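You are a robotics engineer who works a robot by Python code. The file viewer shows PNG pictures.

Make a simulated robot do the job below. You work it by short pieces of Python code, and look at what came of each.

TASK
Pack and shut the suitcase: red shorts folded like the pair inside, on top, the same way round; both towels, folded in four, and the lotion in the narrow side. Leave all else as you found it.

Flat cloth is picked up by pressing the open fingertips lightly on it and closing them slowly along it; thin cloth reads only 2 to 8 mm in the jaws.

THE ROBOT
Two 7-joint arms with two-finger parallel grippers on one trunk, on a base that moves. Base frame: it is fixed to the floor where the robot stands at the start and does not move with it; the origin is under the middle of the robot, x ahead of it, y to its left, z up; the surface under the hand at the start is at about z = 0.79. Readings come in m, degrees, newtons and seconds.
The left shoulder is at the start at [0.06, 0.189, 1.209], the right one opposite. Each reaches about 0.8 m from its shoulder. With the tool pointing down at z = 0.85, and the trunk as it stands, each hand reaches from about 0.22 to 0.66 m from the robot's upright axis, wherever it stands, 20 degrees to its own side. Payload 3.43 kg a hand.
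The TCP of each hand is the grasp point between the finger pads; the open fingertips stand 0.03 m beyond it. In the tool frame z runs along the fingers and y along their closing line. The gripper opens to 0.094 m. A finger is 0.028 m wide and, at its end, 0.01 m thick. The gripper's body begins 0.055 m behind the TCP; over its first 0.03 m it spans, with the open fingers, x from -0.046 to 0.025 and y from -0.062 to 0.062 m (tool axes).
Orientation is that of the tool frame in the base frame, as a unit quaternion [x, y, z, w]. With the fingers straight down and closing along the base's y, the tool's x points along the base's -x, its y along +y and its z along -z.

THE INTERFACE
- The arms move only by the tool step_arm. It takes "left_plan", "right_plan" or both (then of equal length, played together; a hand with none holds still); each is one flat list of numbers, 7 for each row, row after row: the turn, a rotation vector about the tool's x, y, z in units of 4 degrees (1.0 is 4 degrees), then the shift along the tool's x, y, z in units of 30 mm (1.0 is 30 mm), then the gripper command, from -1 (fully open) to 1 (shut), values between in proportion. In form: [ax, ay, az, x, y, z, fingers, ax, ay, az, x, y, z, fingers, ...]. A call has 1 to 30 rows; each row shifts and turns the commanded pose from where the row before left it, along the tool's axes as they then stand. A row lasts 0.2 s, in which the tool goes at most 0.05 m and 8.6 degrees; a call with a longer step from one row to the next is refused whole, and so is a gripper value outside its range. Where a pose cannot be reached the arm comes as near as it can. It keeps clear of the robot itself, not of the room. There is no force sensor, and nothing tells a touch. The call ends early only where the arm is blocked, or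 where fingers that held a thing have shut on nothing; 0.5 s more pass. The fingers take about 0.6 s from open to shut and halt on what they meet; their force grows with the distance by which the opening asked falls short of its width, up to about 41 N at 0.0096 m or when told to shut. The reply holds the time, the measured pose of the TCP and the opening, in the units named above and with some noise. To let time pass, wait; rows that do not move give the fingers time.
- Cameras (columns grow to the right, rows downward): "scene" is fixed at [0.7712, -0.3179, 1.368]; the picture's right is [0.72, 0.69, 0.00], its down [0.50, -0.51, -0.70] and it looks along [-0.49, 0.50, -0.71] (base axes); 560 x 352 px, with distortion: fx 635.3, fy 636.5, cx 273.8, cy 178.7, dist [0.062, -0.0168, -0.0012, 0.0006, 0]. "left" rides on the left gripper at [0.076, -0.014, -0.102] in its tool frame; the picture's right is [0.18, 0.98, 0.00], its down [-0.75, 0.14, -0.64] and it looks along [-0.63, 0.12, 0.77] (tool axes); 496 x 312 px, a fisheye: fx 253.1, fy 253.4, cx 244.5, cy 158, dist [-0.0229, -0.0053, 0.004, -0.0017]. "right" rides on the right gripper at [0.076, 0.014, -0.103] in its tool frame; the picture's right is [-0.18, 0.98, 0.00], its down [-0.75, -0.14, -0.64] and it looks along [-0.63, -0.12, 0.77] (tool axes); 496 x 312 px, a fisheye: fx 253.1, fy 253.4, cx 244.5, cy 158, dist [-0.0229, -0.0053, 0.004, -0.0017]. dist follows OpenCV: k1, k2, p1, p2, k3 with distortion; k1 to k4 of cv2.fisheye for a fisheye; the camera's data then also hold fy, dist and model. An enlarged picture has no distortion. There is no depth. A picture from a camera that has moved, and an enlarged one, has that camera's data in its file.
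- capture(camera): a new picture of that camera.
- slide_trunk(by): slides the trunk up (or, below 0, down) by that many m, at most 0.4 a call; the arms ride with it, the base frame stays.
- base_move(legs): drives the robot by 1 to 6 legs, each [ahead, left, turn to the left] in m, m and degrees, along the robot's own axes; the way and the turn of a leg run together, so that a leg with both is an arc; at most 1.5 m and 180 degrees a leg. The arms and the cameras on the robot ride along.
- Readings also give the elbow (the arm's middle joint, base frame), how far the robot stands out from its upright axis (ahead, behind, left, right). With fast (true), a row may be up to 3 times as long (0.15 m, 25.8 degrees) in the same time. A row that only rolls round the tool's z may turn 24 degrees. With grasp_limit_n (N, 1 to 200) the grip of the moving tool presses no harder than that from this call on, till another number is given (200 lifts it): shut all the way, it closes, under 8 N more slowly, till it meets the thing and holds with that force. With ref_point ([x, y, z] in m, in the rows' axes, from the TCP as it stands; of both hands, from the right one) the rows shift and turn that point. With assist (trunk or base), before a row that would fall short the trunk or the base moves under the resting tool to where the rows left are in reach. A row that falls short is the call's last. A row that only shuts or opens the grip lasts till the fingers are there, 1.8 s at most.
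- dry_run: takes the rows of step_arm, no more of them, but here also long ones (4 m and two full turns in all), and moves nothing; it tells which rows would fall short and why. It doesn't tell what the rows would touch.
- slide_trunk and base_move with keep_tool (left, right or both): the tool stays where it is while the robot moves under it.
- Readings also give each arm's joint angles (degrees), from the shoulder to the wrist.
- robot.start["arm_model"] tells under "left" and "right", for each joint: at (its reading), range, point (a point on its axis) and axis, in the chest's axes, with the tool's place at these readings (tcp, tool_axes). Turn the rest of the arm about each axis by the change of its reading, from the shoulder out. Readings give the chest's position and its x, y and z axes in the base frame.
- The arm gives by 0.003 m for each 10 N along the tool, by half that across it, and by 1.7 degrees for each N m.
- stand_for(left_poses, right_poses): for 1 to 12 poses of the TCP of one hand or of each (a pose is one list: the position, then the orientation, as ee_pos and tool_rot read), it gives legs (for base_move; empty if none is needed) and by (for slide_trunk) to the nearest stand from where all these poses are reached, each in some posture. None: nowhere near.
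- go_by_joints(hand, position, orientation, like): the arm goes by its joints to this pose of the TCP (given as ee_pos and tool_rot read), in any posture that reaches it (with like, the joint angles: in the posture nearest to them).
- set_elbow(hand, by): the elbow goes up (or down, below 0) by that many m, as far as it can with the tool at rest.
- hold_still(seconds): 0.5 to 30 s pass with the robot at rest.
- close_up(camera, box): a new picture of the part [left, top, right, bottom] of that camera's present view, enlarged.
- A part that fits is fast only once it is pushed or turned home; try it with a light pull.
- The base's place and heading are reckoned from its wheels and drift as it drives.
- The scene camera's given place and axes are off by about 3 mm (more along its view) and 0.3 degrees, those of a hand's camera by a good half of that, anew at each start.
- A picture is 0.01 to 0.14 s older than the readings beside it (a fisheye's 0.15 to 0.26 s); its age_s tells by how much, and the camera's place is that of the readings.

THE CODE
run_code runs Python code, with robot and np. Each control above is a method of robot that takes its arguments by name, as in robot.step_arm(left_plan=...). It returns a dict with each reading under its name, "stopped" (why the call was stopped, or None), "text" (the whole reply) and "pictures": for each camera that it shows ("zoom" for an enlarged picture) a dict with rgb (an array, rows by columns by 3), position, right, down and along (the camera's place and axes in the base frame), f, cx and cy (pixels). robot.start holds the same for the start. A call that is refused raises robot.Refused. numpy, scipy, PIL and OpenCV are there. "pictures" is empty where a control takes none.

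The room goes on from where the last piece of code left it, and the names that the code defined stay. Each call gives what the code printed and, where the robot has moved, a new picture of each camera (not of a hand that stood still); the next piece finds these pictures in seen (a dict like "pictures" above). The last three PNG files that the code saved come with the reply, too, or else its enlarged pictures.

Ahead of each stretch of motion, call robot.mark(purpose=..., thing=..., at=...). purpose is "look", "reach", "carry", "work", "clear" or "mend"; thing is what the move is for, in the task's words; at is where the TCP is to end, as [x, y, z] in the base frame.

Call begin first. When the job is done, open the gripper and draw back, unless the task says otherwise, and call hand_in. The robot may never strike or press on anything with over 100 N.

Request:
begin()

```text
The code runs in /workdir/runs/start0.
t: 0.0
left_ee_pos: [0.4854, 0.2644, 0.9392]
left_tool_rot: [-0.001, 1.0, -0.001, 0.0]
left_opening: 0.094
left_joint angles: [10.1, 42.6, 21.7, 85.9, 0.2, 29.6, -10.2]
left_elbow: [0.3219, 0.2351, 1.3629]
right_ee_pos: [0.3348, -0.1005, 0.9431]
right_tool_rot: [-0.003, 1.0, 0.001, 0.004]
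right_opening: 0.094
right_joint angles: [-17.8, 24.4, 31.9, 116.6, 0.1, 6.7, 17.3]
right_elbow: [0.2659, -0.1229, 1.4131]
trunk travel left (down, up): [-0.781, 0.209]
robot x, y, heading: [-0.0004, -0.0016, 0.0]
stands out: [0.53, 0.23, 0.32, 0.27]
chest position: [0.0022, 0.0008, 1.2088]
chest axes: [[1.0, 0.0, -0.0018], [0.0, 1.0, -0.0005], [0.0018, 0.0005, 1.0]]
at 0 s; pictures: scene, right, left
```

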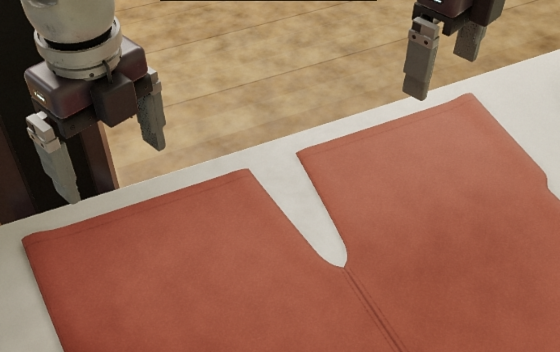

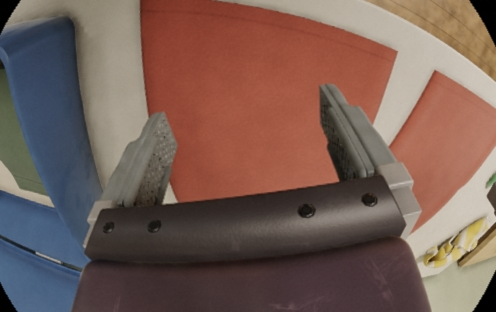

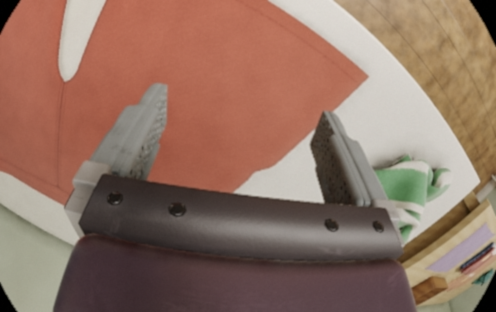

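```python
import numpy as np, cv2, json
from PIL import Image
s=robot.start
for k,v in s.items():
    if k=='pictures':
        for c,p in v.items():
            print(c,{kk:(vv if kk!='rgb' else vv.shape) for kk,vv in p.items()})
    else: print(k, v)
for c in ['scene','left','right']:
    im=s['pictures'][c]['rgb']
    Image.fromarray(im).resize((im.shape[1]*3,im.shape[0]*3),Image.LANCZOS).save(f'{c}_big.png')
```

```text
stopped None
text t: 0.0
left_ee_pos: [0.4854, 0.2644, 0.9392]
left_tool_rot: [-0.001, 1.0, -0.001, 0.0]
left_opening: 0.094
left_joint angles: [10.1, 42.6, 21.7, 85.9, 0.2, 29.6, -10.2]
left_elbow: [0.3219, 0.2351, 1.3629]
right_ee_pos: [0.3348, -0.1005, 0.9431]
right_tool_rot: [-0.003, 1.0, 0.001, 0.004]
right_opening: 0.094
right_joint angles: [-17.8, 24.4, 31.9, 116.6, 0.1, 6.7, 17.3]
right_elbow: [0.2659, -0.1229, 1.4131]
trunk travel left (down, up): [-0.781, 0.209]
robot x, y, heading: [-0.0004, -0.0016, 0.0]
stands out: [0.53, 0.23, 0.32, 0.27]
chest position: [0.0022, 0.0008, 1.2088]
chest axes: [[1.0, 0.0, -0.0018], [0.0, 1.0, -0.0005], [0.0018, 0.0005, 1.0]]
t 0.0
left_ee_pos [0.4854, 0.2644, 0.9392]
left_tool_rot [-0.001, 1.0, -0.001, 0.0]
left_opening 0.094
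left_joint angles [10.1, 42.6, 21.7, 85.9, 0.2, 29.6, -10.2]
left_elbow [0.3219, 0.2351, 1.3629]
right_ee_pos [0.3348, -0.1005, 0.9431]
right_tool_rot [-0.003, 1.0, 0.001, 0.004]
right_opening 0.094
right_joint angles [-17.8, 24.4, 31.9, 116.6, 0.1, 6.7, 17.3]
right_elbow [0.2659, -0.1229, 1.4131]
trunk travel left (down, up) [-0.781, 0.209]
robot x, y, heading [-0.0004, -0.0016, 0.0]
stands out [0.53, 0.23, 0.32, 0.27]
chest position [0.0022, 0.0008, 1.2088]
chest axes [[1.0, 0.0, -0.0018], [0.0, 1.0, -0.0005], [0.0018, 0.0005, 1.0]]
scene {'position': array([ 0.7712, -0.3179,  1.368 ]), 'right': array([0.7191, 0.6949, 0.    ]), 'down': array([ 0.4962, -0.5136, -0.7   ]), 'along': array([-0.4864,  0.5034, -0.7141]), 'f': 635.3, 'cx': 273.8, 'cy': 178.7, 'fy': 636.5, 'dist': array([ 0.062 , -0.0168, -0.0012,  0.0006,  0.    ]), 'model': 'radial', 'age_s': 0.054, 'rgb': (352, 560, 3)}
right {'position': array([ 0.2586, -0.0868,  1.0464]), 'right': array([0.1788, 0.9839, 0.0032]), 'down': array([ 0.7498, -0.1383,  0.647 ]), 'along': array([ 0.637 , -0.1132, -0.7624]), 'f': 253.1, 'cx': 244.5, 'cy': 158.0, 'fy': 253.4, 'dist': array([-0.0229, -0.0053,  0.004 , -0.0017]), 'model': 'fisheye', 'age_s': 0.208, 'rgb': (312, 496, 3)}
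left {'position': array([0.4102, 0.2501, 1.0424]), 'right': array([-0.1852,  0.9827, -0.002 ]), 'down': array([0.7528, 0.1432, 0.6424]), 'along': array([ 0.6316,  0.1176, -0.7663]), 'f': 253.1, 'cx': 244.5, 'cy': 158.0, 'fy': 253.4, 'dist': array([-0.0229, -0.0053,  0.004 , -0.0017]), 'model': 'fisheye', 'age_s': 0.211, 'rgb': (312, 496, 3)}
arm_model {'left': {'at': [10.11, 42.62, 21.73, 85.94, 0.16, 29.57, -10.16], 'range': [[-129.0, 129.0], [-18.0, 155.0], [-26.0, 95.0], [2.0, 147.0], [-164.0, 164.0], [-115.0, 55.0], [-172.0, 172.0]], 'point': [[0.058, 0.1882, -0.0994], [0.0578, 0.1882, 0.0006], [0.1634, 0.207, 0.1176], [0.319, 0.2347, 0.1554], [0.391, 0.2476, 0.0975], [0.481, 0.2637, -0.062], [0.4814, 0.2637, -0.132]], 'axis': [[-0.0018, -0.0005, 1.0], [-0.1756, 0.9845, 0.0002], [-0.1756, 0.9845, 0.0002], [-0.1756, 0.9845, 0.0002], [-0.4895, -0.0875, 0.8676], [-0.1779, 0.984, -0.0012], [-0.0045, 0.0004, 1.0]], 'slides': [False, False, False, False, False, False, False], 'tcp': [0.482, 0.2636, -0.267], 'tool_axes': [[-1.0, -0.0016, -0.0045], [-0.0016, 1.0, -0.0004], [0.0045, -0.0004, -1.0]]}, 'right': {'at': [-17.81, 24.35, 31.88, 116.56, 0.13, 6.69, 17.33], 'range': [[-129.0, 129.0], [-18.0, 155.0], [-26.0, 95.0], [2.0, 147.0], [-164.0, 164.0], [-115.0, 55.0], [-172.0, 172.0]], 'point': [[0.058, -0.1894, -0.0996], [0.0578, -0.1895, 0.0004], [0.1198, -0.1695, 0.1452], [0.2637, -0.1233, 0.2049], [0.307, -0.1094, 0.1234], [0.3293, -0.1023, -0.059], [0.33, -0.102, -0.129]], 'axis': [[0.0018, 0.0005, -1.0], [-0.3058, 0.9521, -0.0001], [-0.3058, 0.9521, -0.0001], [-0.3058, 0.9521, -0.0001], [0.1213, 0.0389, -0.9918], [-0.3037, 0.9528, 0.0002], [0.0103, 0.0035, -0.9999]], 'slides': [False, False, False, False, False, False, False], 'tcp': [0.3314, -0.1015, -0.264], 'tool_axes':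 [[-0.9999, -0.006, -0.0104], [-0.006, 1.0, 0.0035], [0.0103, 0.0035, -0.9999]]}}
at 0 s; pictures: scene_big.png, left_big.png, right_big.png
```

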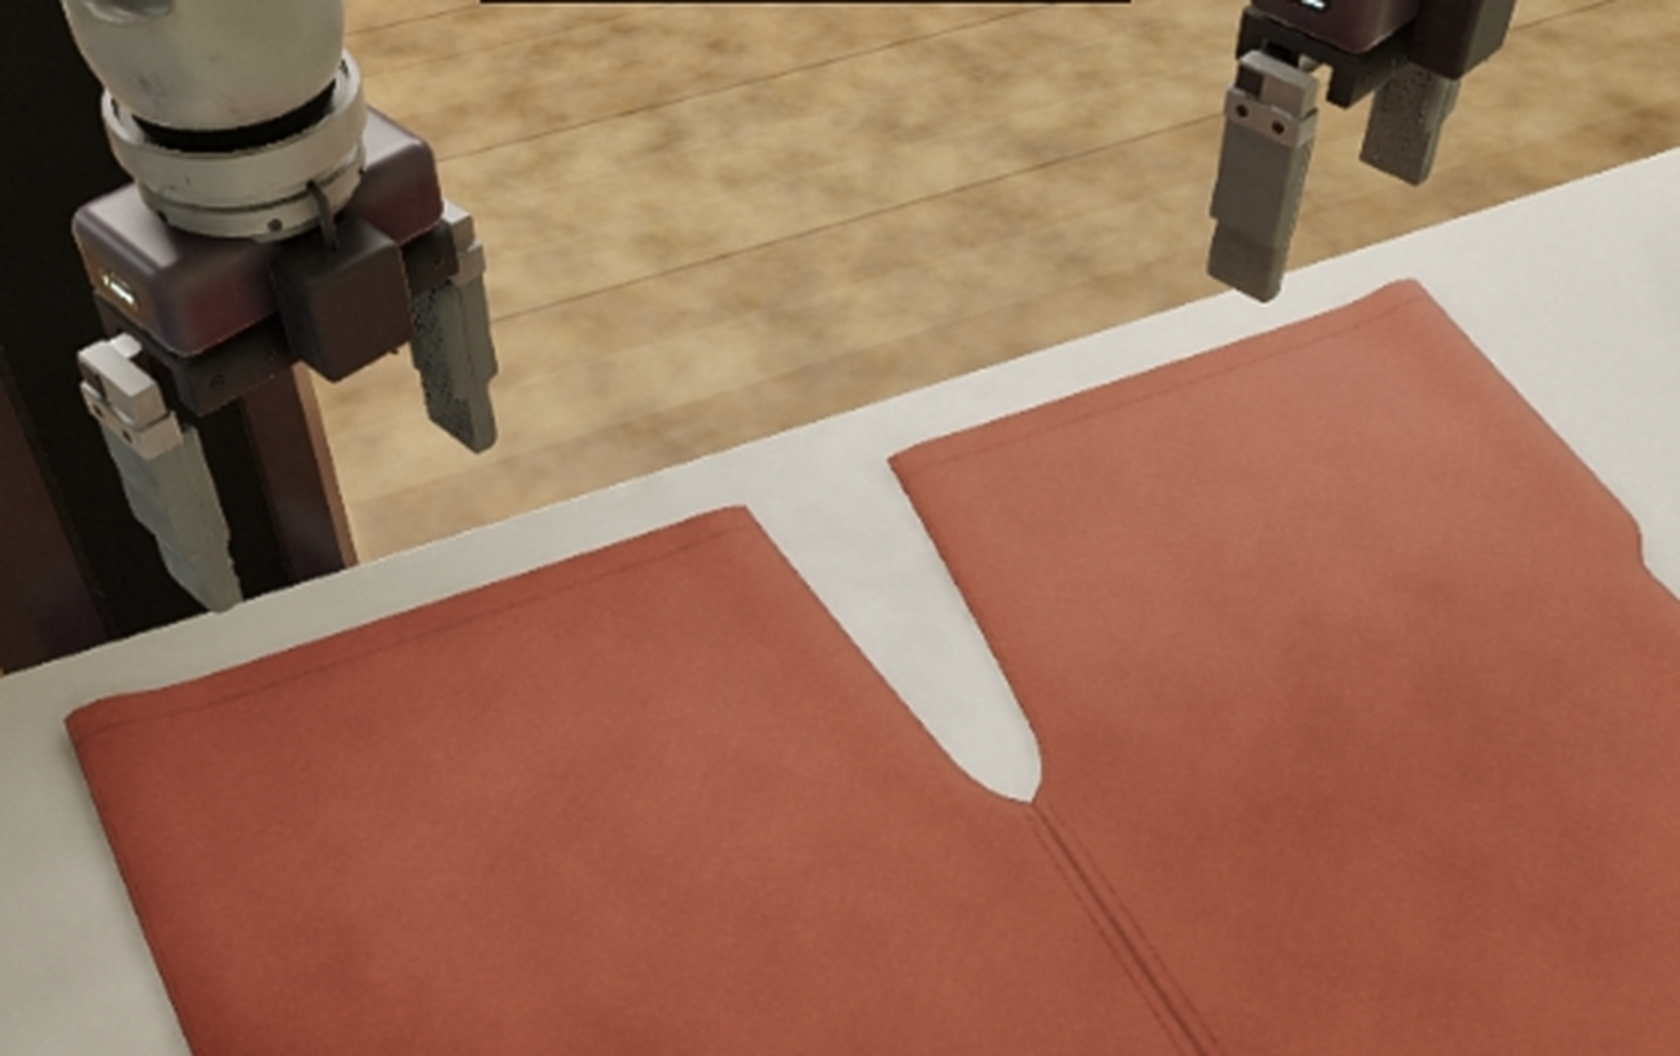

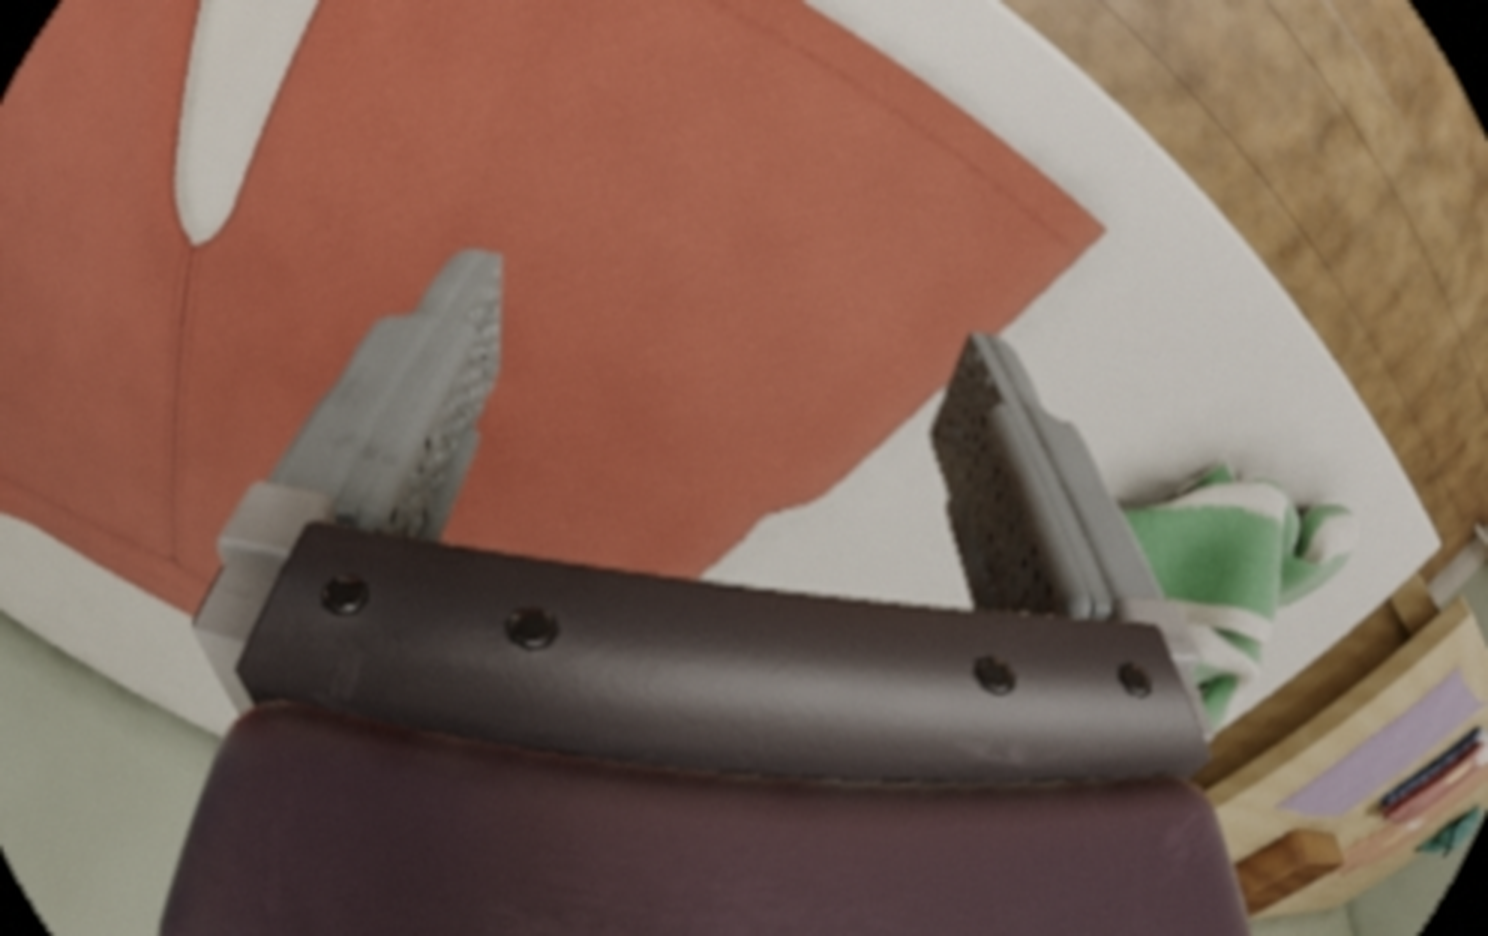

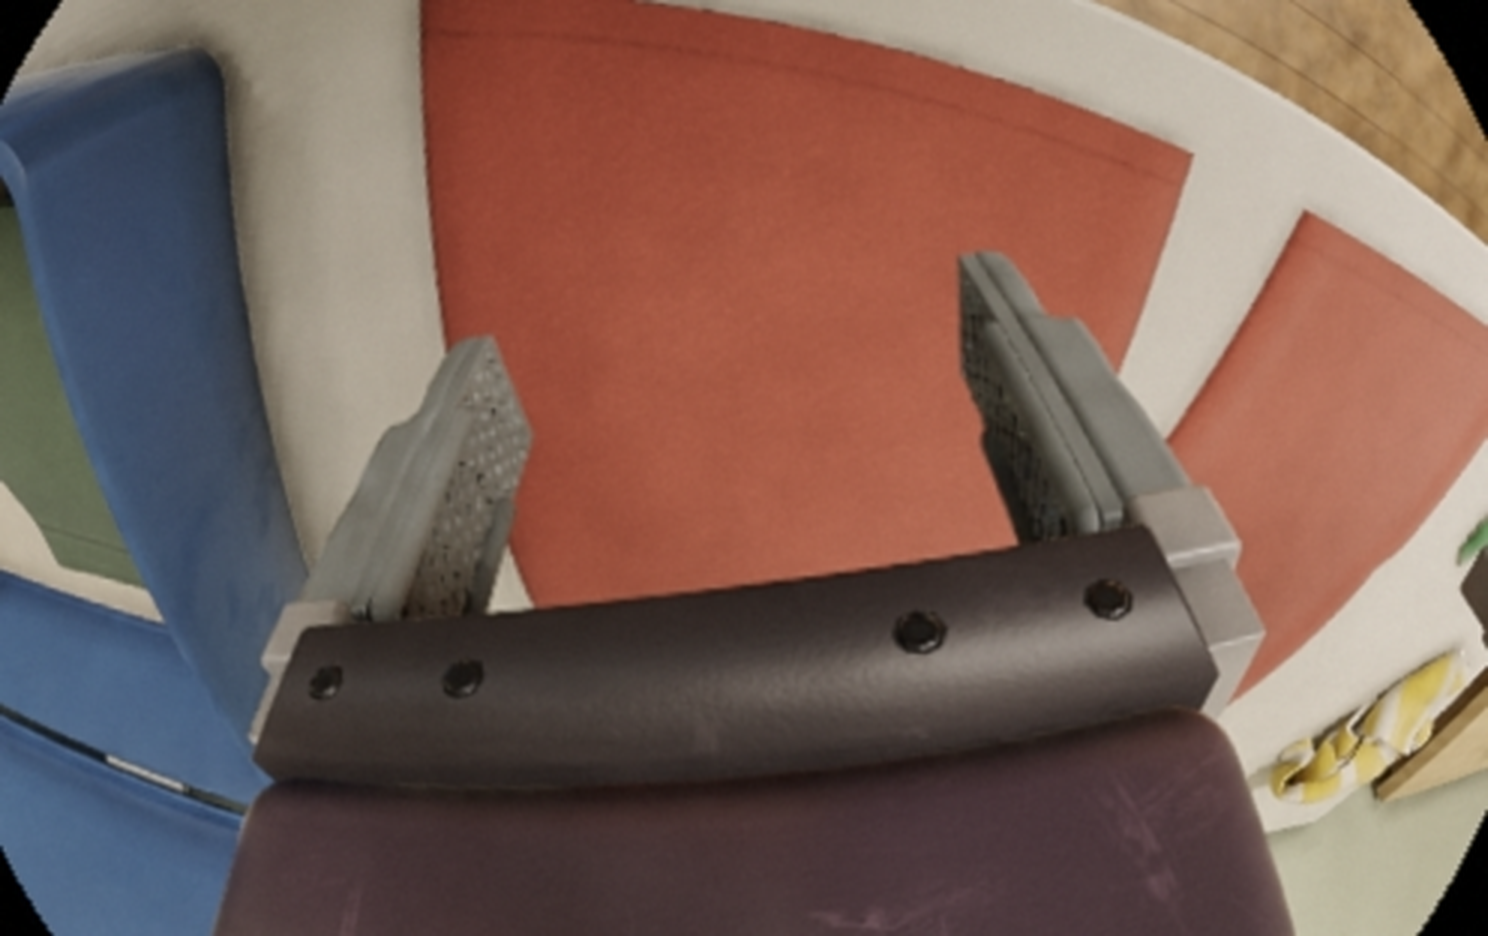

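```python
import numpy as np, cv2
from PIL import Image, ImageDraw
from scipy.spatial.transform import Rotation as Rot, Slerp
ZT=0.79
def cam_R(p): return np.array([p['right'],p['down'],p['along']],float)
def project(p,P):
    P=np.asarray(P,float); sh=P.shape[:-1]; Q=(P.reshape(-1,3)-np.array(p['position']))@cam_R(p).T
    f=p['f']; fy=p.get('fy',f); d=p.get('dist',None); m=p.get('model',None)
    if m=='fisheye':
        r=np.hypot(Q[:,0],Q[:,1]); th=np.arctan2(r,Q[:,2])
        td=th*(1+d[0]*th**2+d[1]*th**4+d[2]*th**6+d[3]*th**8)
        s=td/np.maximum(r,1e-9); u=f*Q[:,0]*s+p['cx']; v=fy*Q[:,1]*s+p['cy']
        bad=th>1.3
    else:
        z=np.maximum(Q[:,2],1e-6); x=Q[:,0]/z; y=Q[:,1]/z; r2=x*x+y*y
        if d is not None and m is not None:
            k=1+d[0]*r2+d[1]*r2**2+d[4]*r2**3
            xd=x*k+2*d[2]*x*y+d[3]*(r2+2*x*x); yd=y*k+d[2]*(r2+2*y*y)+2*d[3]*x*y
        else: xd,yd=x,y
        u=f*xd+p['cx']; v=fy*yd+p['cy']; bad=(Q[:,2]<=0)|(r2>2.5)
    u=np.where(bad,-1e4,u); v=np.where(bad,-1e4,v)
    return np.stack([u,v],-1).reshape(sh+(2,))
def ray(p,uv):
    uv=np.asarray(uv,float).reshape(-1,2); f=p['f']; fy=p.get('fy',f); d=p.get('dist',None); m=p.get('model',None)
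    x=(uv[:,0]-p['cx'])/f; y=(uv[:,1]-p['cy'])/fy
    if m=='fisheye':
        td=np.hypot(x,y); th=td.copy()
        for _ in range(20): th=td/(1+d[0]*th**2+d[1]*th**4+d[2]*th**6+d[3]*th**8)
        s=np.sin(th)/np.maximum(td,1e-9); D=np.stack([x*s,y*s,np.cos(th)],-1)
    else:
        if d is not None and m is not None:
            K=np.array([[f,0,p['cx']],[0,fy,p['cy']],[0,0,1.]])
            n=cv2.undistortPoints(uv.reshape(-1,1,2),K,np.array(d)).reshape(-1,2); x,y=n[:,0],n[:,1]
        D=np.stack([x,y,np.ones_like(x)],-1); D/=np.linalg.norm(D,axis=1)[:,None]
    return D@cam_R(p)
def onz(p,uv,z=None):
    z=ZT if z is None else z
    D=ray(p,uv); o=np.array(p['position']); t=(z-o[2])/D[:,2]
    return (o+D*t[:,None]).squeeze()
def tri(obs):
    A=np.zeros((3,3)); b=np.zeros(3); L=[]
    for p,uv in obs:
        d=ray(p,uv)[0]; o=np.array(p['position']); M=np.eye(3)-np.outer(d,d); A+=M; b+=M@o; L.append((o,M))
    X=np.linalg.solve(A,b); return X,[round(float(np.linalg.norm(M@(X-o))),4) for o,M in L]
def ortho(p,xr,yr,z=None,res=0.001,grid=0.05,name=None):
    # picture: up = +x, left = +y
    z=ZT if z is None else z
    xs=np.arange(xr[1],xr[0],-res); ys=np.arange(yr[1],yr[0],-res)
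    X,Y=np.meshgrid(xs,ys,indexing='ij'); P=np.stack([X,Y,np.full_like(X,z)],-1)
    uv=project(p,P).astype(np.float32)
    im=cv2.remap(np.ascontiguousarray(p['rgb']),uv[...,0],uv[...,1],cv2.INTER_CUBIC,borderMode=cv2.BORDER_CONSTANT)
    if grid: im=drawgrid(im,xr,yr,res,grid)
    if name: Image.fromarray(im).save(name)
    return im
def drawgrid(im,xr,yr,res,grid):
    im=im.copy(); ov=im.copy()
    for x in np.arange(np.ceil(xr[0]/grid)*grid,xr[1],grid):
        r=int(round((xr[1]-x)/res)); cv2.line(ov,(0,r),(im.shape[1],r),(0,255,255),1)
    for y in np.arange(np.ceil(yr[0]/grid)*grid,yr[1],grid):
        c=int(round((yr[1]-y)/res)); cv2.line(ov,(c,0),(c,im.shape[0]),(0,255,255),1)
    im=cv2.addWeighted(im,0.75,ov,0.25,0)
    for x in np.arange(np.ceil(xr[0]/grid)*grid,xr[1],grid):
        r=int(round((xr[1]-x)/res)); cv2.putText(im,f'{x:.2f}',(2,r-2),cv2.FONT_HERSHEY_SIMPLEX,0.4,(255,255,0),1,cv2.LINE_AA)
    for y in np.arange(np.ceil(yr[0]/grid)*grid,yr[1],grid):
        c=int(round((yr[1]-y)/res)); cv2.putText(im,f'{y:.2f}',(c-16,12),cv2.FONT_HERSHEY_SIMPLEX,0.4,(255,255,0),1,cv2.LINE_AA)
    return im
P0=robot.start['pictures']
for c in ['scene','left','right']:
    ortho(P0[c],(0.1,1.0),(-0.7,0.9),res=0.00125,grid=0.1,name=f'o_{c}.png')
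print(tri([(P0['scene'],(1033/3,800/3)),(P0['left'],(197/3,245/3))]))
print(tri([(P0['scene'],(1413/3,279/3)),(P0['left'],(1105/3,230/3))]))
print(tri([(P0['scene'],(745/3,506/3)),(P0['right'],(1193/3,155/3))]))
print(tri([(P0['scene'],(889/3,459/3)),(P0['right'],(1306/3,210/3))]))
```

```text
(array([0.53325111, 0.04443417, 0.79338758]), [0.0021, 0.0021])
(array([0.47008597, 0.39658155, 0.80371761]), [0.0001, 0.0001])
(array([0.3450242, 0.0755852, 0.7949582]), [0.0006, 0.0006])
(array([0.36910631, 0.14068374, 0.79449971]), [0.0002, 0.0002])
at 0 s; pictures: o_scene.png, o_left.png, o_right.png
```

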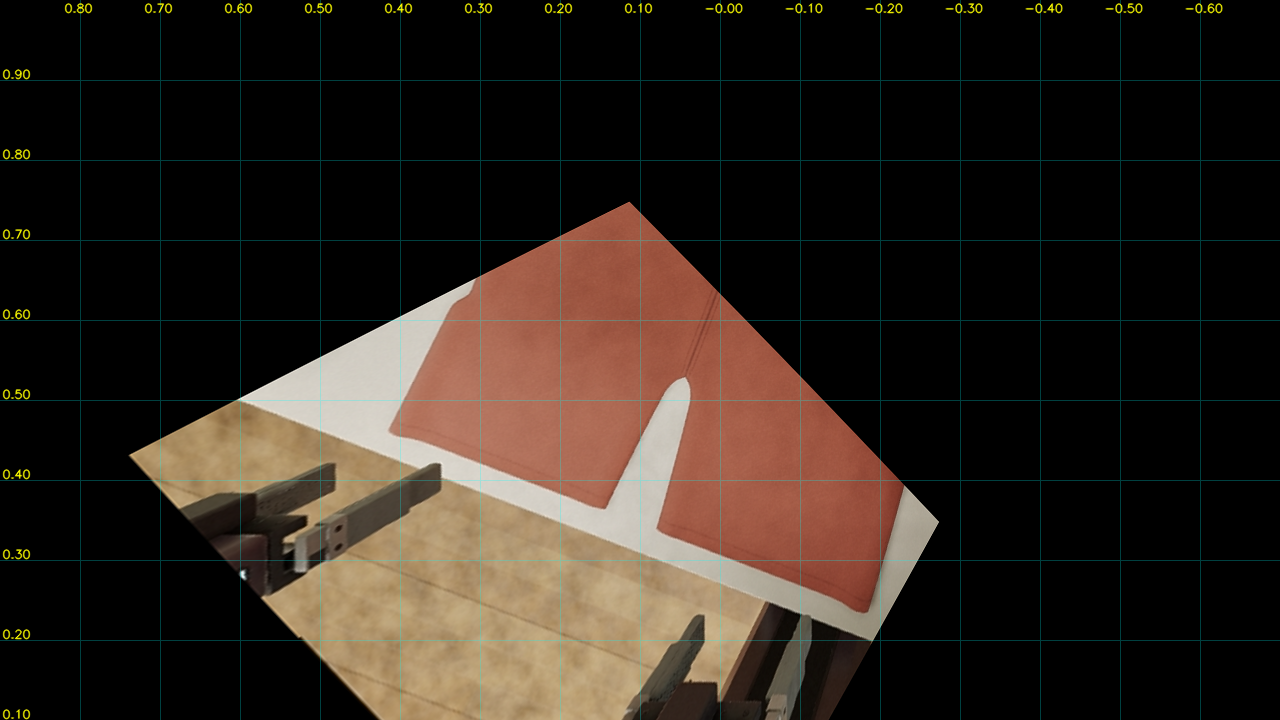

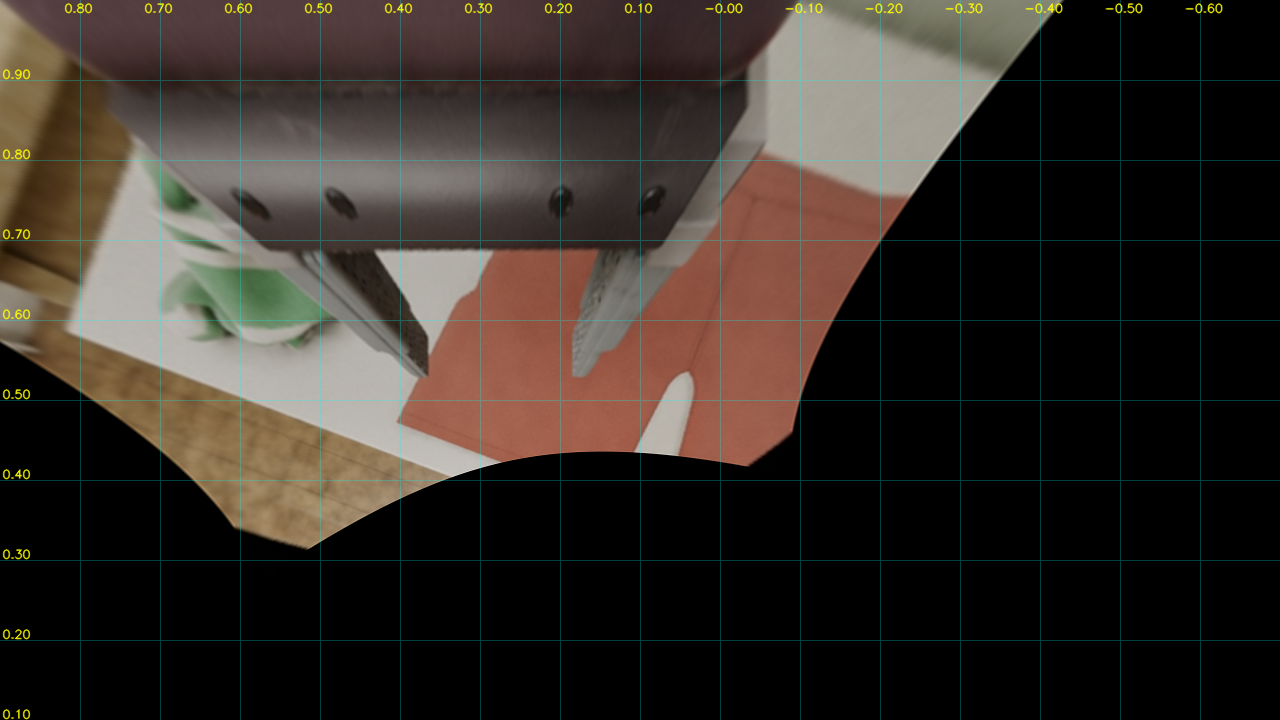

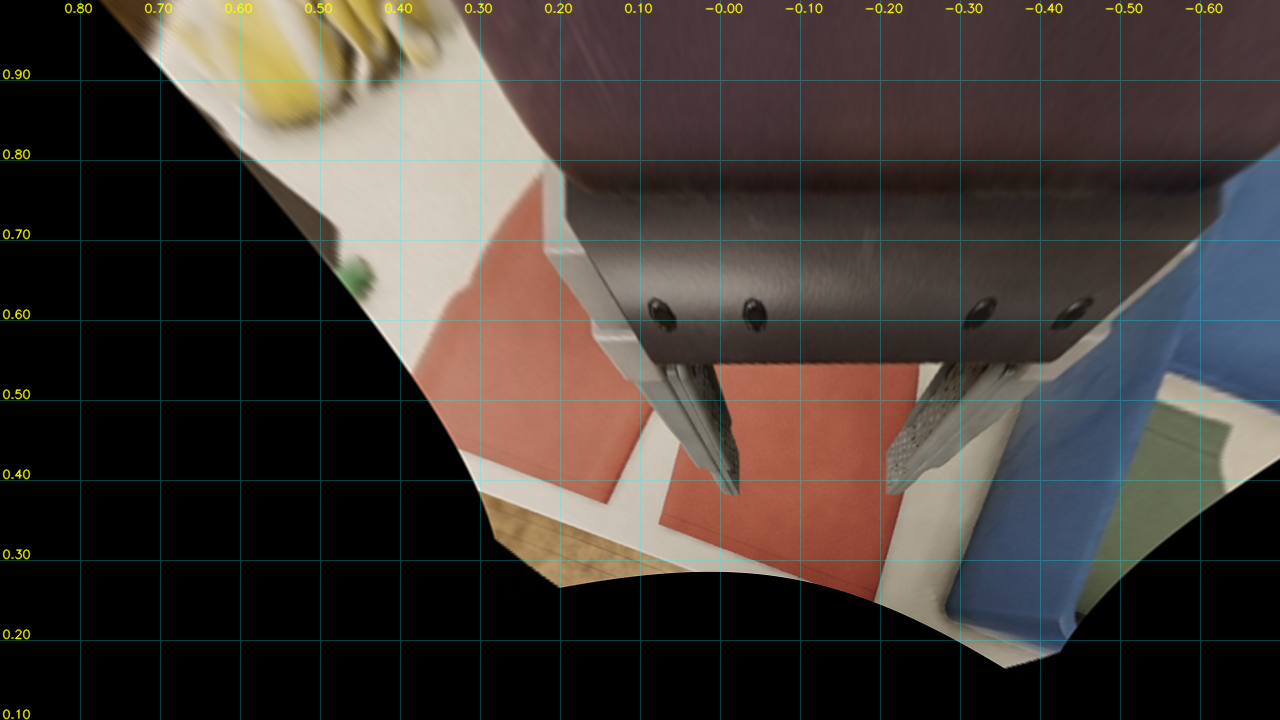

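```python
e1=onz(P0['scene'],(0,678/3),0.79); e2=onz(P0['scene'],(1680/3,147/3),0.79)
print(e1,e2); dd=e2-e1; YAW=-np.degrees(np.arctan2(dd[0],dd[1])); print(YAW)
cU=np.array([np.cos(np.radians(YAW)),np.sin(np.radians(YAW)),0]); cV=np.array([-cU[1],cU[0],0])
def T(u,v,z): return cU*u+cV*v+np.array([0,0,z])
def iT(P):
    P=np.asarray(P,float); return np.stack([P@cU,P@cV,P[...,2]],-1)
print(iT(e1),iT(e2))
RD=Rot.from_quat([0,1,0,0])
def ori(yaw=0,pitch=0,roll=0):
    # yaw about z in the table frame; pitch>0 : fingers point forward; roll>0: fingers point to the left
    return Rot.from_euler('z',YAW+yaw,degrees=True)*Rot.from_euler('x',roll,degrees=True)*Rot.from_euler('y',-pitch,degrees=True)*RD
ST=dict(robot.start); GR={'left':-1.0,'right':-1.0}
def pose(h): return np.array(ST[h+'_ee_pos'],float),Rot.from_quat(ST[h+'_tool_rot'])
def upd(r):
    for k,v in r.items():
        if k not in('pictures',): ST[k]=v
    return r
def rows_from(p,R,seq):
    out=[]
    for (q,S,g) in seq:
        rv=np.degrees((R.inv()*S).as_rotvec())/4; sh=R.inv().apply(q-p)/0.03
        out+=list(rv)+list(sh)+[float(np.clip(g,-1,1))]; p,R=q,S
    return [float(x) for x in out]
def ease(n):
    t=np.arange(1,n+1)/n
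    if n<4: return t
    v=np.minimum(1,np.minimum((np.arange(n)+0.6)/1.6,(n-np.arange(n)-0.4)/1.6)); return np.cumsum(v)/v.sum()
def path(p,R,g,wps,v=0.04,w=7.5,n=None):
    # wps: list of (pos,rot,grip); None keeps the last one. Constant pace through the waypoints, eased at the ends
    Ps=[np.array(p,float)];Rs=[R];Gs=[g];S=[0.]
    for q,Q,G in wps:
        q=Ps[-1] if q is None else np.array(q,float); Q=Rs[-1] if Q is None else Q; G=Gs[-1] if G is None else G
        c=max(np.linalg.norm(q-Ps[-1])/v,np.degrees((Rs[-1].inv()*Q).magnitude())/w,1e-3)
        Ps.append(q);Rs.append(Q);Gs.append(G);S.append(S[-1]+c)
    S=np.array(S); need=int(np.ceil(S[-1]+(1.3 if S[-1]>2.5 else 0)))
    if n is None: n=need
    ts=np.clip(ease(n)*S[-1],0,S[-1]); Ps=np.array(Ps); sl=Slerp(S,Rot.concatenate(Rs))
    return [(np.array([np.interp(t,S,Ps[:,i]) for i in range(3)]),sl(t),float(np.interp(t,S,Gs))) for t in ts]
def plan(left=None,right=None,v=0.04,w=7.5,n=None):
    W={h:x for h,x in(('left',left),('right',right)) if x is not None}
    if n is None: n=max(len(path(*pose(h),GR[h],x,v,w)) for h,x in W.items())
    return {h:path(*pose(h),GR[h],x,v,w,n) for h,x in W.items()}
def dry(seqs):
    n=len(next(iter(seqs.values()))); k=int(np.ceil(n/30))
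    idx=list(range(n-1,-1,-k))[::-1]
    r=robot.dry_run(**{h+'_plan':rows_from(*pose(h),[s[i] for i in idx]) for h,s in seqs.items()})
    print(r['text']); return r
def brief(r=None):
    for h in('left','right'):
        p,R=pose(h); print(h,'uvz',iT(p).round(4),'open',ST[h+'_opening'],'J',ST[h+'_joint angles'])
    print('t',ST['t'],'base',ST['robot x, y, heading'],'chest z',ST['chest position'][2],'stopped',ST.get('stopped'))
def run(seqs,quiet=False,**kw):
    n=len(next(iter(seqs.values()))); k=int(np.ceil(n/30)); m=int(np.ceil(n/k))
    for i in range(0,n,m):
        r=upd(robot.step_arm(**{h+'_plan':rows_from(*pose(h),s[i:i+m]) for h,s in seqs.items()},**kw))
        for h,s in seqs.items():
            GR[h]=s[i:i+m][-1][2]
        if r['stopped']: print('STOPPED',r['stopped']); print(r['text']); break
    if not quiet:
        for h,s in seqs.items():
            p,R=pose(h); print(h,'err mm',((iT(p)-iT(s[-1][0]))*1000).round(1),'deg',round(np.degrees((R.inv()*s[-1][1]).magnitude()),2),'uvz',iT(p).round(4),'open',ST[h+'_opening'])
    return r
def move(left=None,right=None,v=0.04,w=7.5,n=None,**kw): return run(plan(left,right,v,w,n),**kw)
brief()
sq=plan(left=[(T(0.36,0.50,1.20),ori(0,0),None)],right=[(T(0.33,-0.30,1.20),ori(-10,0),None)])
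dry(sq)
```

```text
[ 0.20008872 -0.19032559  0.79      ] [0.50245097 0.60368644 0.79      ]
-20.846988980387348
[ 0.25472157 -0.10665948  0.79      ] [0.25472157 0.74297457 0.79      ]
left uvz [0.3595 0.4198 0.9392] open 0.094 J [10.1, 42.6, 21.7, 85.9, 0.2, 29.6, -10.2]
right uvz [0.3486 0.0252 0.9431] open 0.094 J [-17.8, 24.4, 31.9, 116.6, 0.1, 6.7, 17.3]
t 0.0 base [-0.0004, -0.0016, 0.0] chest z 1.2088 stopped None
left hand would fall short: row 8, 9, 10, 11, 12 (row 8: joint 6 at its end (1 is at the shoulder); short by 0.005 m and 0.0 degrees; the last pose is in reach with the trunk moved by 0.15 m; with assist the robot looks for a place from which the rows are in reach)
at 0 s; pictures: scene
```

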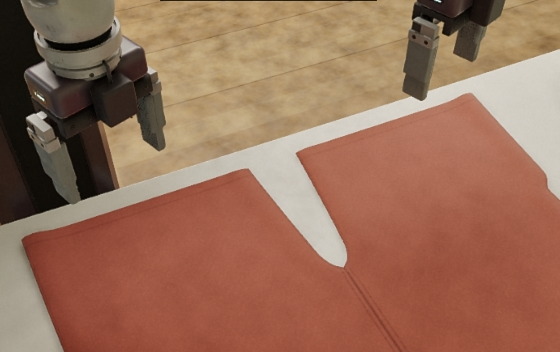

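```python
from scipy.optimize import least_squares
AM=robot.start['arm_model']
def fk(h,q,full=False):
    m=AM[h]; R=np.eye(3); t=np.zeros(3); pts=[]
    for i in range(7):
        a=np.array(m['axis'][i]); a=a/np.linalg.norm(a); p=np.array(m['point'][i]); pts.append(R@p+t)
        th=np.radians(q[i]-m['at'][i]); K=np.array([[0,-a[2],a[1]],[a[2],0,-a[0]],[-a[1],a[0],0]])
        Ri=np.eye(3)+np.sin(th)*K+(1-np.cos(th))*K@K
        t=R@(p-Ri@p)+t; R=R@Ri
    P=R@np.array(m['tcp'])+t; A=R@np.array(m['tool_axes']).T
    return (P,A,np.array(pts)) if full else (P,A)
def chest(base=None,cz=None):
    b=ST['robot x, y, heading'] if base is None else base
    return np.array([b[0],b[1],ST['chest position'][2] if cz is None else cz]),Rot.from_euler('z',b[2],degrees=True)
def ik(h,P,R,base=None,cz=None,q0=None,margin=2):
    c,Rc=chest(base,cz); Pl=Rc.inv().apply(P-c); Rl=(Rc.inv()*R).as_matrix()
    rg=np.array(AM[h]['range']); q0=np.array(ST[h+'_joint angles'] if q0 is None else q0,float); q0=np.clip(q0,rg[:,0]+margin+.01,rg[:,1]-margin-.01)
    def f(q):
        p,A=fk(h,q); E=A@Rl.T; e=0.5*np.array([E[2,1]-E[1,2],E[0,2]-E[2,0],E[1,0]-E[0,1]])
        return np.r_[(p-Pl)*100,(A-Rl).ravel()*15,(q-q0)*0.0005]
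    s=least_squares(f,q0,bounds=(rg[:,0]+margin,rg[:,1]-margin),max_nfev=60)
    p,A=fk(h,s.x); return s.x,np.linalg.norm(p-Pl),np.degrees(Rot.from_matrix(A@Rl.T).magnitude())
print(fk('left',ST['left_joint angles']))
# radial reach with tool down, relative to the shoulder
for pitch in (0,20,40):
  print('pitch',pitch)
  for dz in (0.1,0.0,-0.1,-0.2,-0.3,-0.4,-0.5,-0.6):
    ok=[]
    for r in np.arange(0.1,0.85,0.05):
        q,e,a=ik('left',np.array([0.058+r,0.189,1.2+dz]),ori(-YAW,pitch),base=[0,0,0],cz=1.2,q0=[0,40,25,90,0,20,0])
        if e<0.002 and a<1: ok.append(round(r,2))
    print(dz,ok[:1],ok[-1:])
```

```text
(array([ 0.48250036,  0.26354078, -0.26656466]), array([[-9.99994880e-01, -1.33121419e-03,  5.59244501e-03],
       [-1.33252496e-03,  1.00000032e+00, -5.57302478e-04],
       [-5.59234501e-03, -5.57550513e-04, -9.99994412e-01]]))
pitch 0
0.1 [] []
0.0 [] []
-0.1 [np.float64(0.2)] [np.float64(0.45)]
-0.2 [np.float64(0.15)] [np.float64(0.5)]
-0.3 [np.float64(0.1)] [np.float64(0.55)]
-0.4 [np.float64(0.1)] [np.float64(0.55)]
-0.5 [np.float64(0.1)] [np.float64(0.5)]
-0.6 [np.float64(0.1)] [np.float64(0.4)]
pitch 20
0.1 [] []
0.0 [np.float64(0.25)] [np.float64(0.55)]
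-0.1 [np.float64(0.25)] [np.float64(0.6)]
-0.2 [np.float64(0.2)] [np.float64(0.65)]
-0.3 [np.float64(0.1)] [np.float64(0.65)]
-0.4 [np.float64(0.1)] [np.float64(0.6)]
-0.5 [np.float64(0.1)] [np.float64(0.55)]
-0.6 [np.float64(0.1)] [np.float64(0.5)]
pitch 40
0.1 [np.float64(0.3)] [np.float64(0.65)]
0.0 [np.float64(0.35)] [np.float64(0.7)]
-0.1 [np.float64(0.3)] [np.float64(0.7)]
-0.2 [np.float64(0.2)] [np.float64(0.7)]
-0.3 [np.float64(0.1)] [np.float64(0.7)]
-0.4 [np.float64(0.1)] [np.float64(0.65)]
-0.5 [np.float64(0.1)] [np.float64(0.6)]
-0.6 [np.float64(0.1)] [np.float64(0.5)]
at 0 s; pictures: none, as the robot has not moved
```

```python
wl=[(T(0.36,0.52,1.15),ori(0,8),None)]; wr=[(T(0.33,-0.33,1.15),ori(-5,5),None)]
sq=plan(left=wl,right=wr)
r=dry(sq)
if 'short' not in r['text']:
    robot.mark(purpose='look',thing='suitcase, the pair inside, towels and lotion',at=list(map(float,wr[0][0])))
    r=run(sq); brief()
```

```text
left hand would fall short: row 12 (row 12: joint 6 at its end (1 is at the shoulder); short by 0.008 m and 1.0 degrees; the last pose is in reach with the trunk moved by 0.05 m; with assist the robot looks for a place from which the rows are in reach)
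at 0 s; pictures: scene
```

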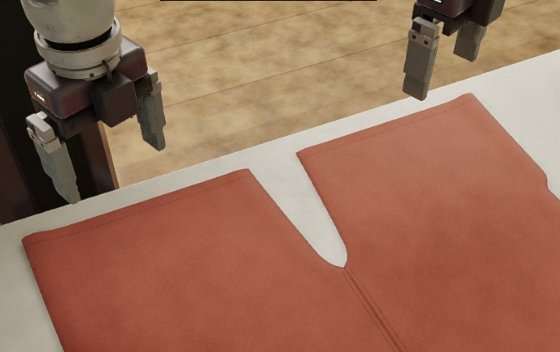

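```python
wl=[(T(0.35,0.48,1.14),ori(5,9),None)]; wr=[(T(0.33,-0.33,1.15),ori(-5,5),None)]
sq=plan(left=wl,right=wr)
r=dry(sq)
if 'short' not in r['text']:
    robot.mark(purpose='look',thing='suitcase, the pair inside, towels and lotion',at=list(map(float,wr[0][0])))
    r=run(sq); brief()
```

```text
every row is in reach
left err mm [-0.9 -1.5  0.9] deg 0.33 uvz [0.3491 0.4785 1.1409] open 0.094
right err mm [-0.1 -0.7  1. ] deg 0.33 uvz [ 0.3299 -0.3307  1.151 ] open 0.094
left uvz [0.3491 0.4785 1.1409] open 0.094 J [19.5, 22.4, 15.0, 85.8, 7.0, 49.8, -39.3]
right uvz [ 0.3299 -0.3307  1.151 ] open 0.094 J [63.5, -6.4, 14.9, 126.1, 4.3, 41.7, -40.9]
t 3.6 base [-0.0004, -0.0016, 0.0] chest z 1.2106 stopped None
at 4 s; pictures: scene, right, left
```

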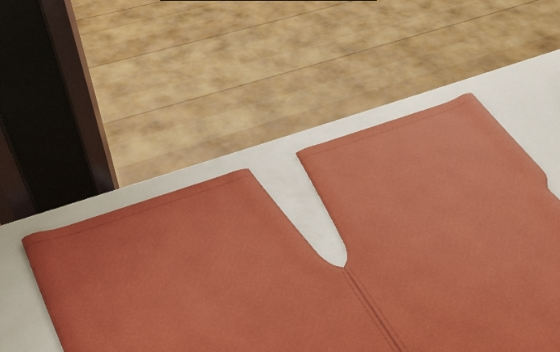

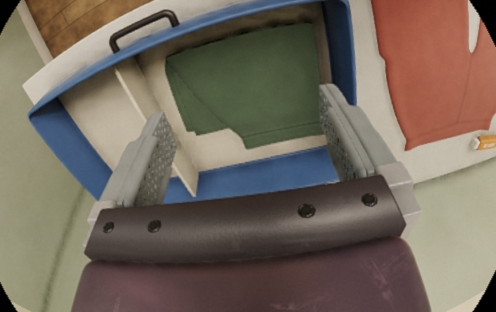

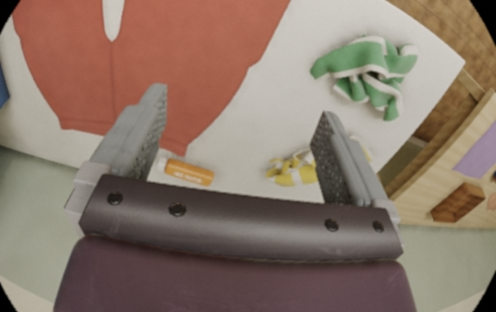

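```python
def orthoT(p,ur,vr,z=None,res=0.001,grid=0.05,name=None):
    z=ZT if z is None else z
    us=np.arange(ur[1],ur[0],-res); vs=np.arange(vr[1],vr[0],-res)
    U,V=np.meshgrid(us,vs,indexing='ij'); P=U[...,None]*cU+V[...,None]*cV+np.array([0,0,z])
    ps=p if isinstance(p,list) else [p]; im=None
    for q in ps:
        uv=project(q,P).astype(np.float32); h,w=q['rgb'].shape[:2]
        a=cv2.remap(np.ascontiguousarray(q['rgb']),uv[...,0],uv[...,1],cv2.INTER_CUBIC,borderMode=cv2.BORDER_CONSTANT)
        ok=(uv[...,0]>1)&(uv[...,0]<w-2)&(uv[...,1]>1)&(uv[...,1]<h-2)
        if im is None: im=a
        else: im[ok]=a[ok]
    if grid: im=drawgrid(im,ur,vr,res,grid)
    if name: Image.fromarray(im).save(name)
    return im
def zoom(c,box):
    return robot.close_up(camera=c,box=[int(b) for b in box])['pictures']['zoom']
def save(p,name,k=1,flip=False):
    im=p['rgb'] if isinstance(p,dict) else p
    if flip: im=im[::-1,::-1]
    Image.fromarray(np.ascontiguousarray(im)).resize((int(im.shape[1]*k),int(im.shape[0]*k)),Image.LANCZOS).save(name)
V1=dict(seen)
z1=zoom('right',[150,10,340,160]); print({k:(v if k!='rgb' else v.shape) for k,v in z1.items()})
save(z1,'z1.png',2,flip=True)
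save(V1['right'],'r.png',3,flip=True)
orthoT(V1['right'],(0.2,0.9),(-0.9,0.1),z=0.80,res=0.0008,name='o1.png')
```

```text
{'position': array([ 0.1215, -0.3768,  1.2478]), 'right': array([0.5924, 0.8055, 0.0131]), 'down': array([ 0.5682, -0.4294,  0.702 ]), 'along': array([ 0.571 , -0.4084, -0.7121]), 'f': 541.4, 'cx': 246.2, 'cy': 438.6, 'age_s': 0.189, 'rgb': (496, 496, 3)}
at 4 s; pictures: z1.png, r.png, o1.png
```

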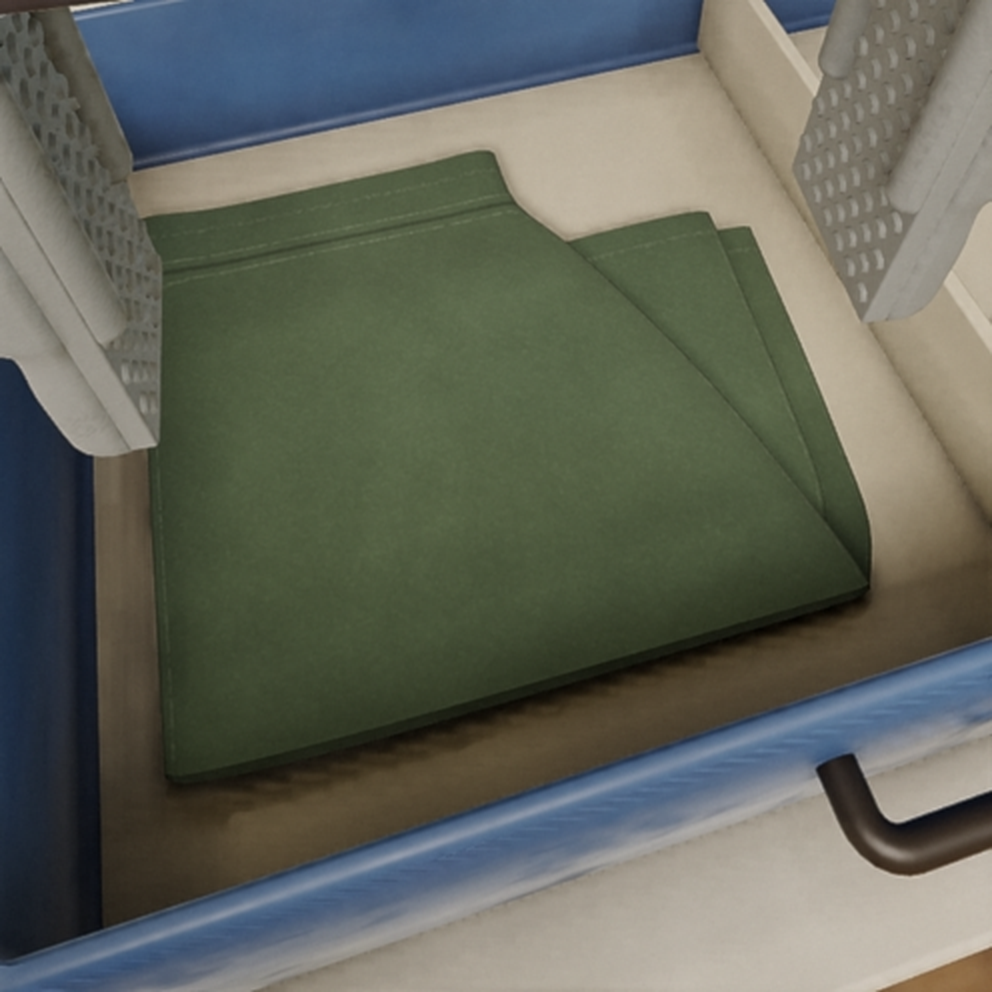

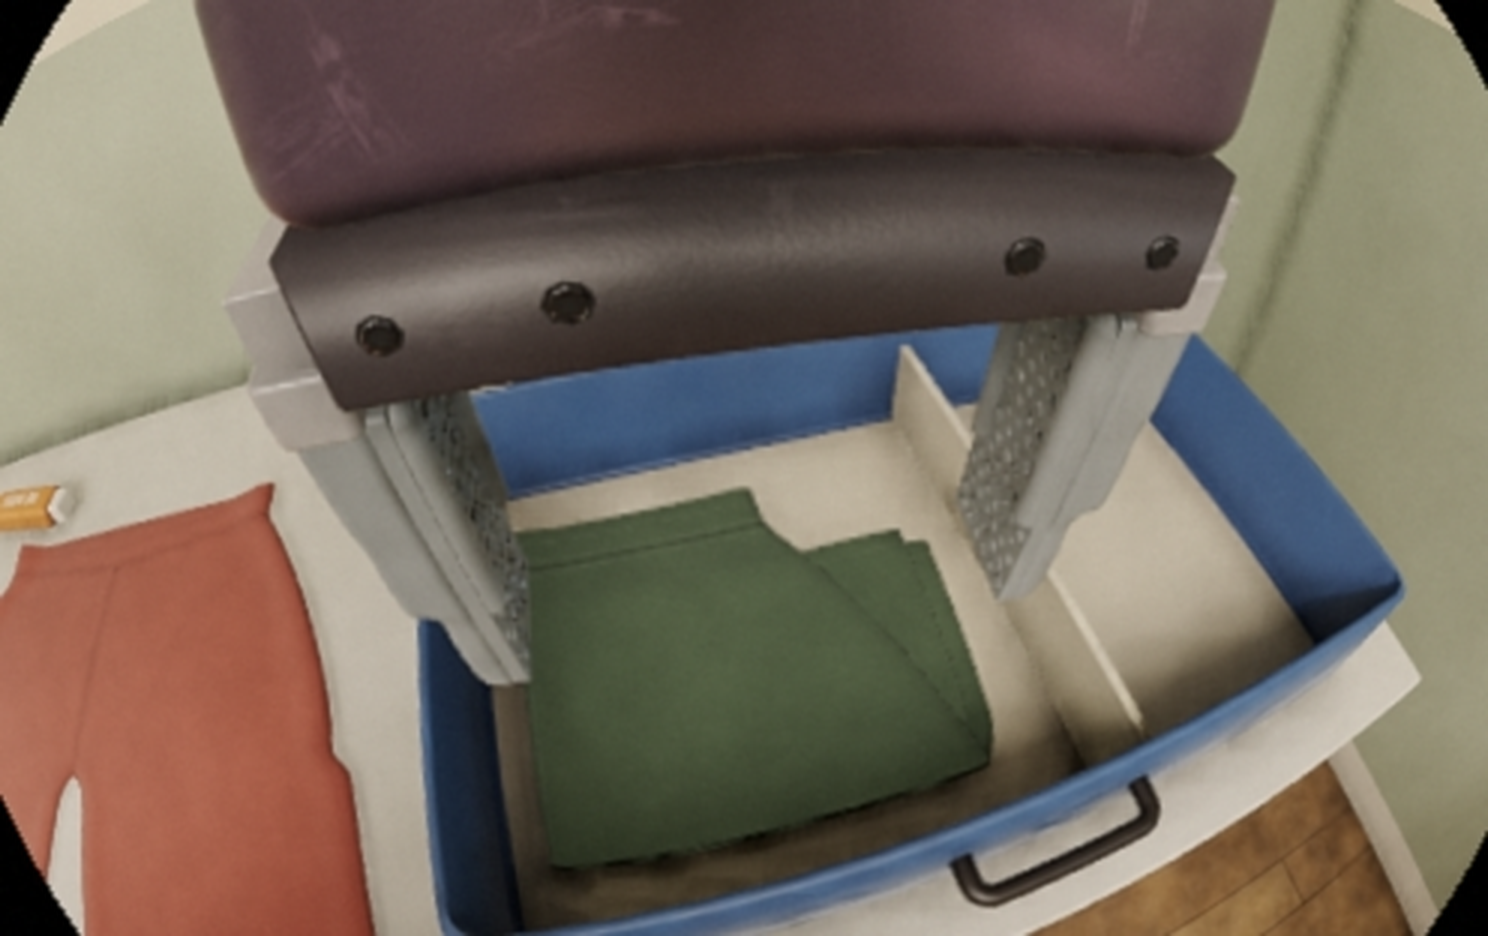

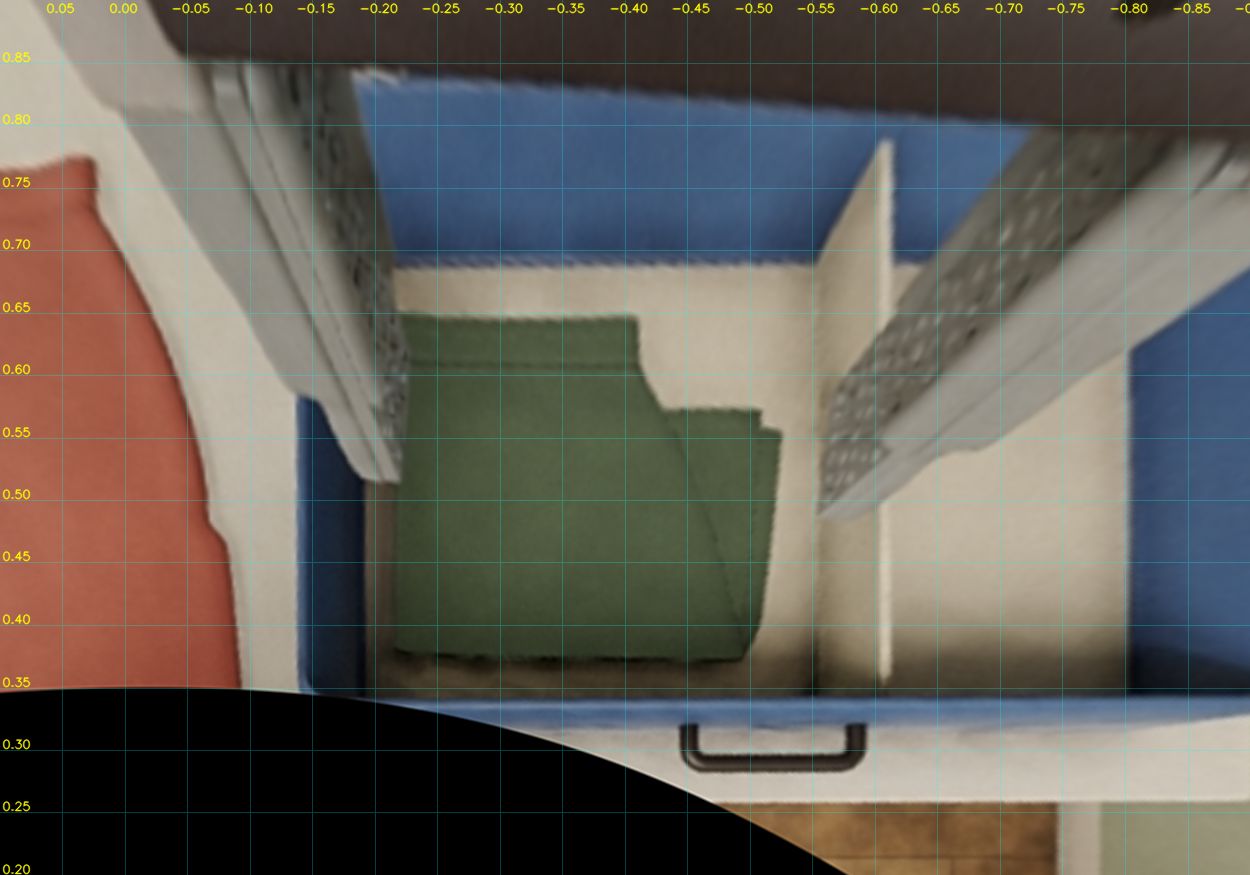

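```python
save(V1['left'],'l.png',3,flip=True)
zs=[zoom('left',b) for b in ([0,0,160,160],[140,0,300,160],[140,100,300,220],[290,10,440,160],[250,110,390,220])]
zr=[zoom('right',[365,0,495,180])]
orthoT([V1['left']]+zs,(0.2,1.05),(-0.2,1.1),z=0.79,res=0.0009,name='o2.png')
save(zs[3],'z2.png',2,flip=True)
```

```text
at 4 s; pictures: l.png, o2.png, z2.png
```

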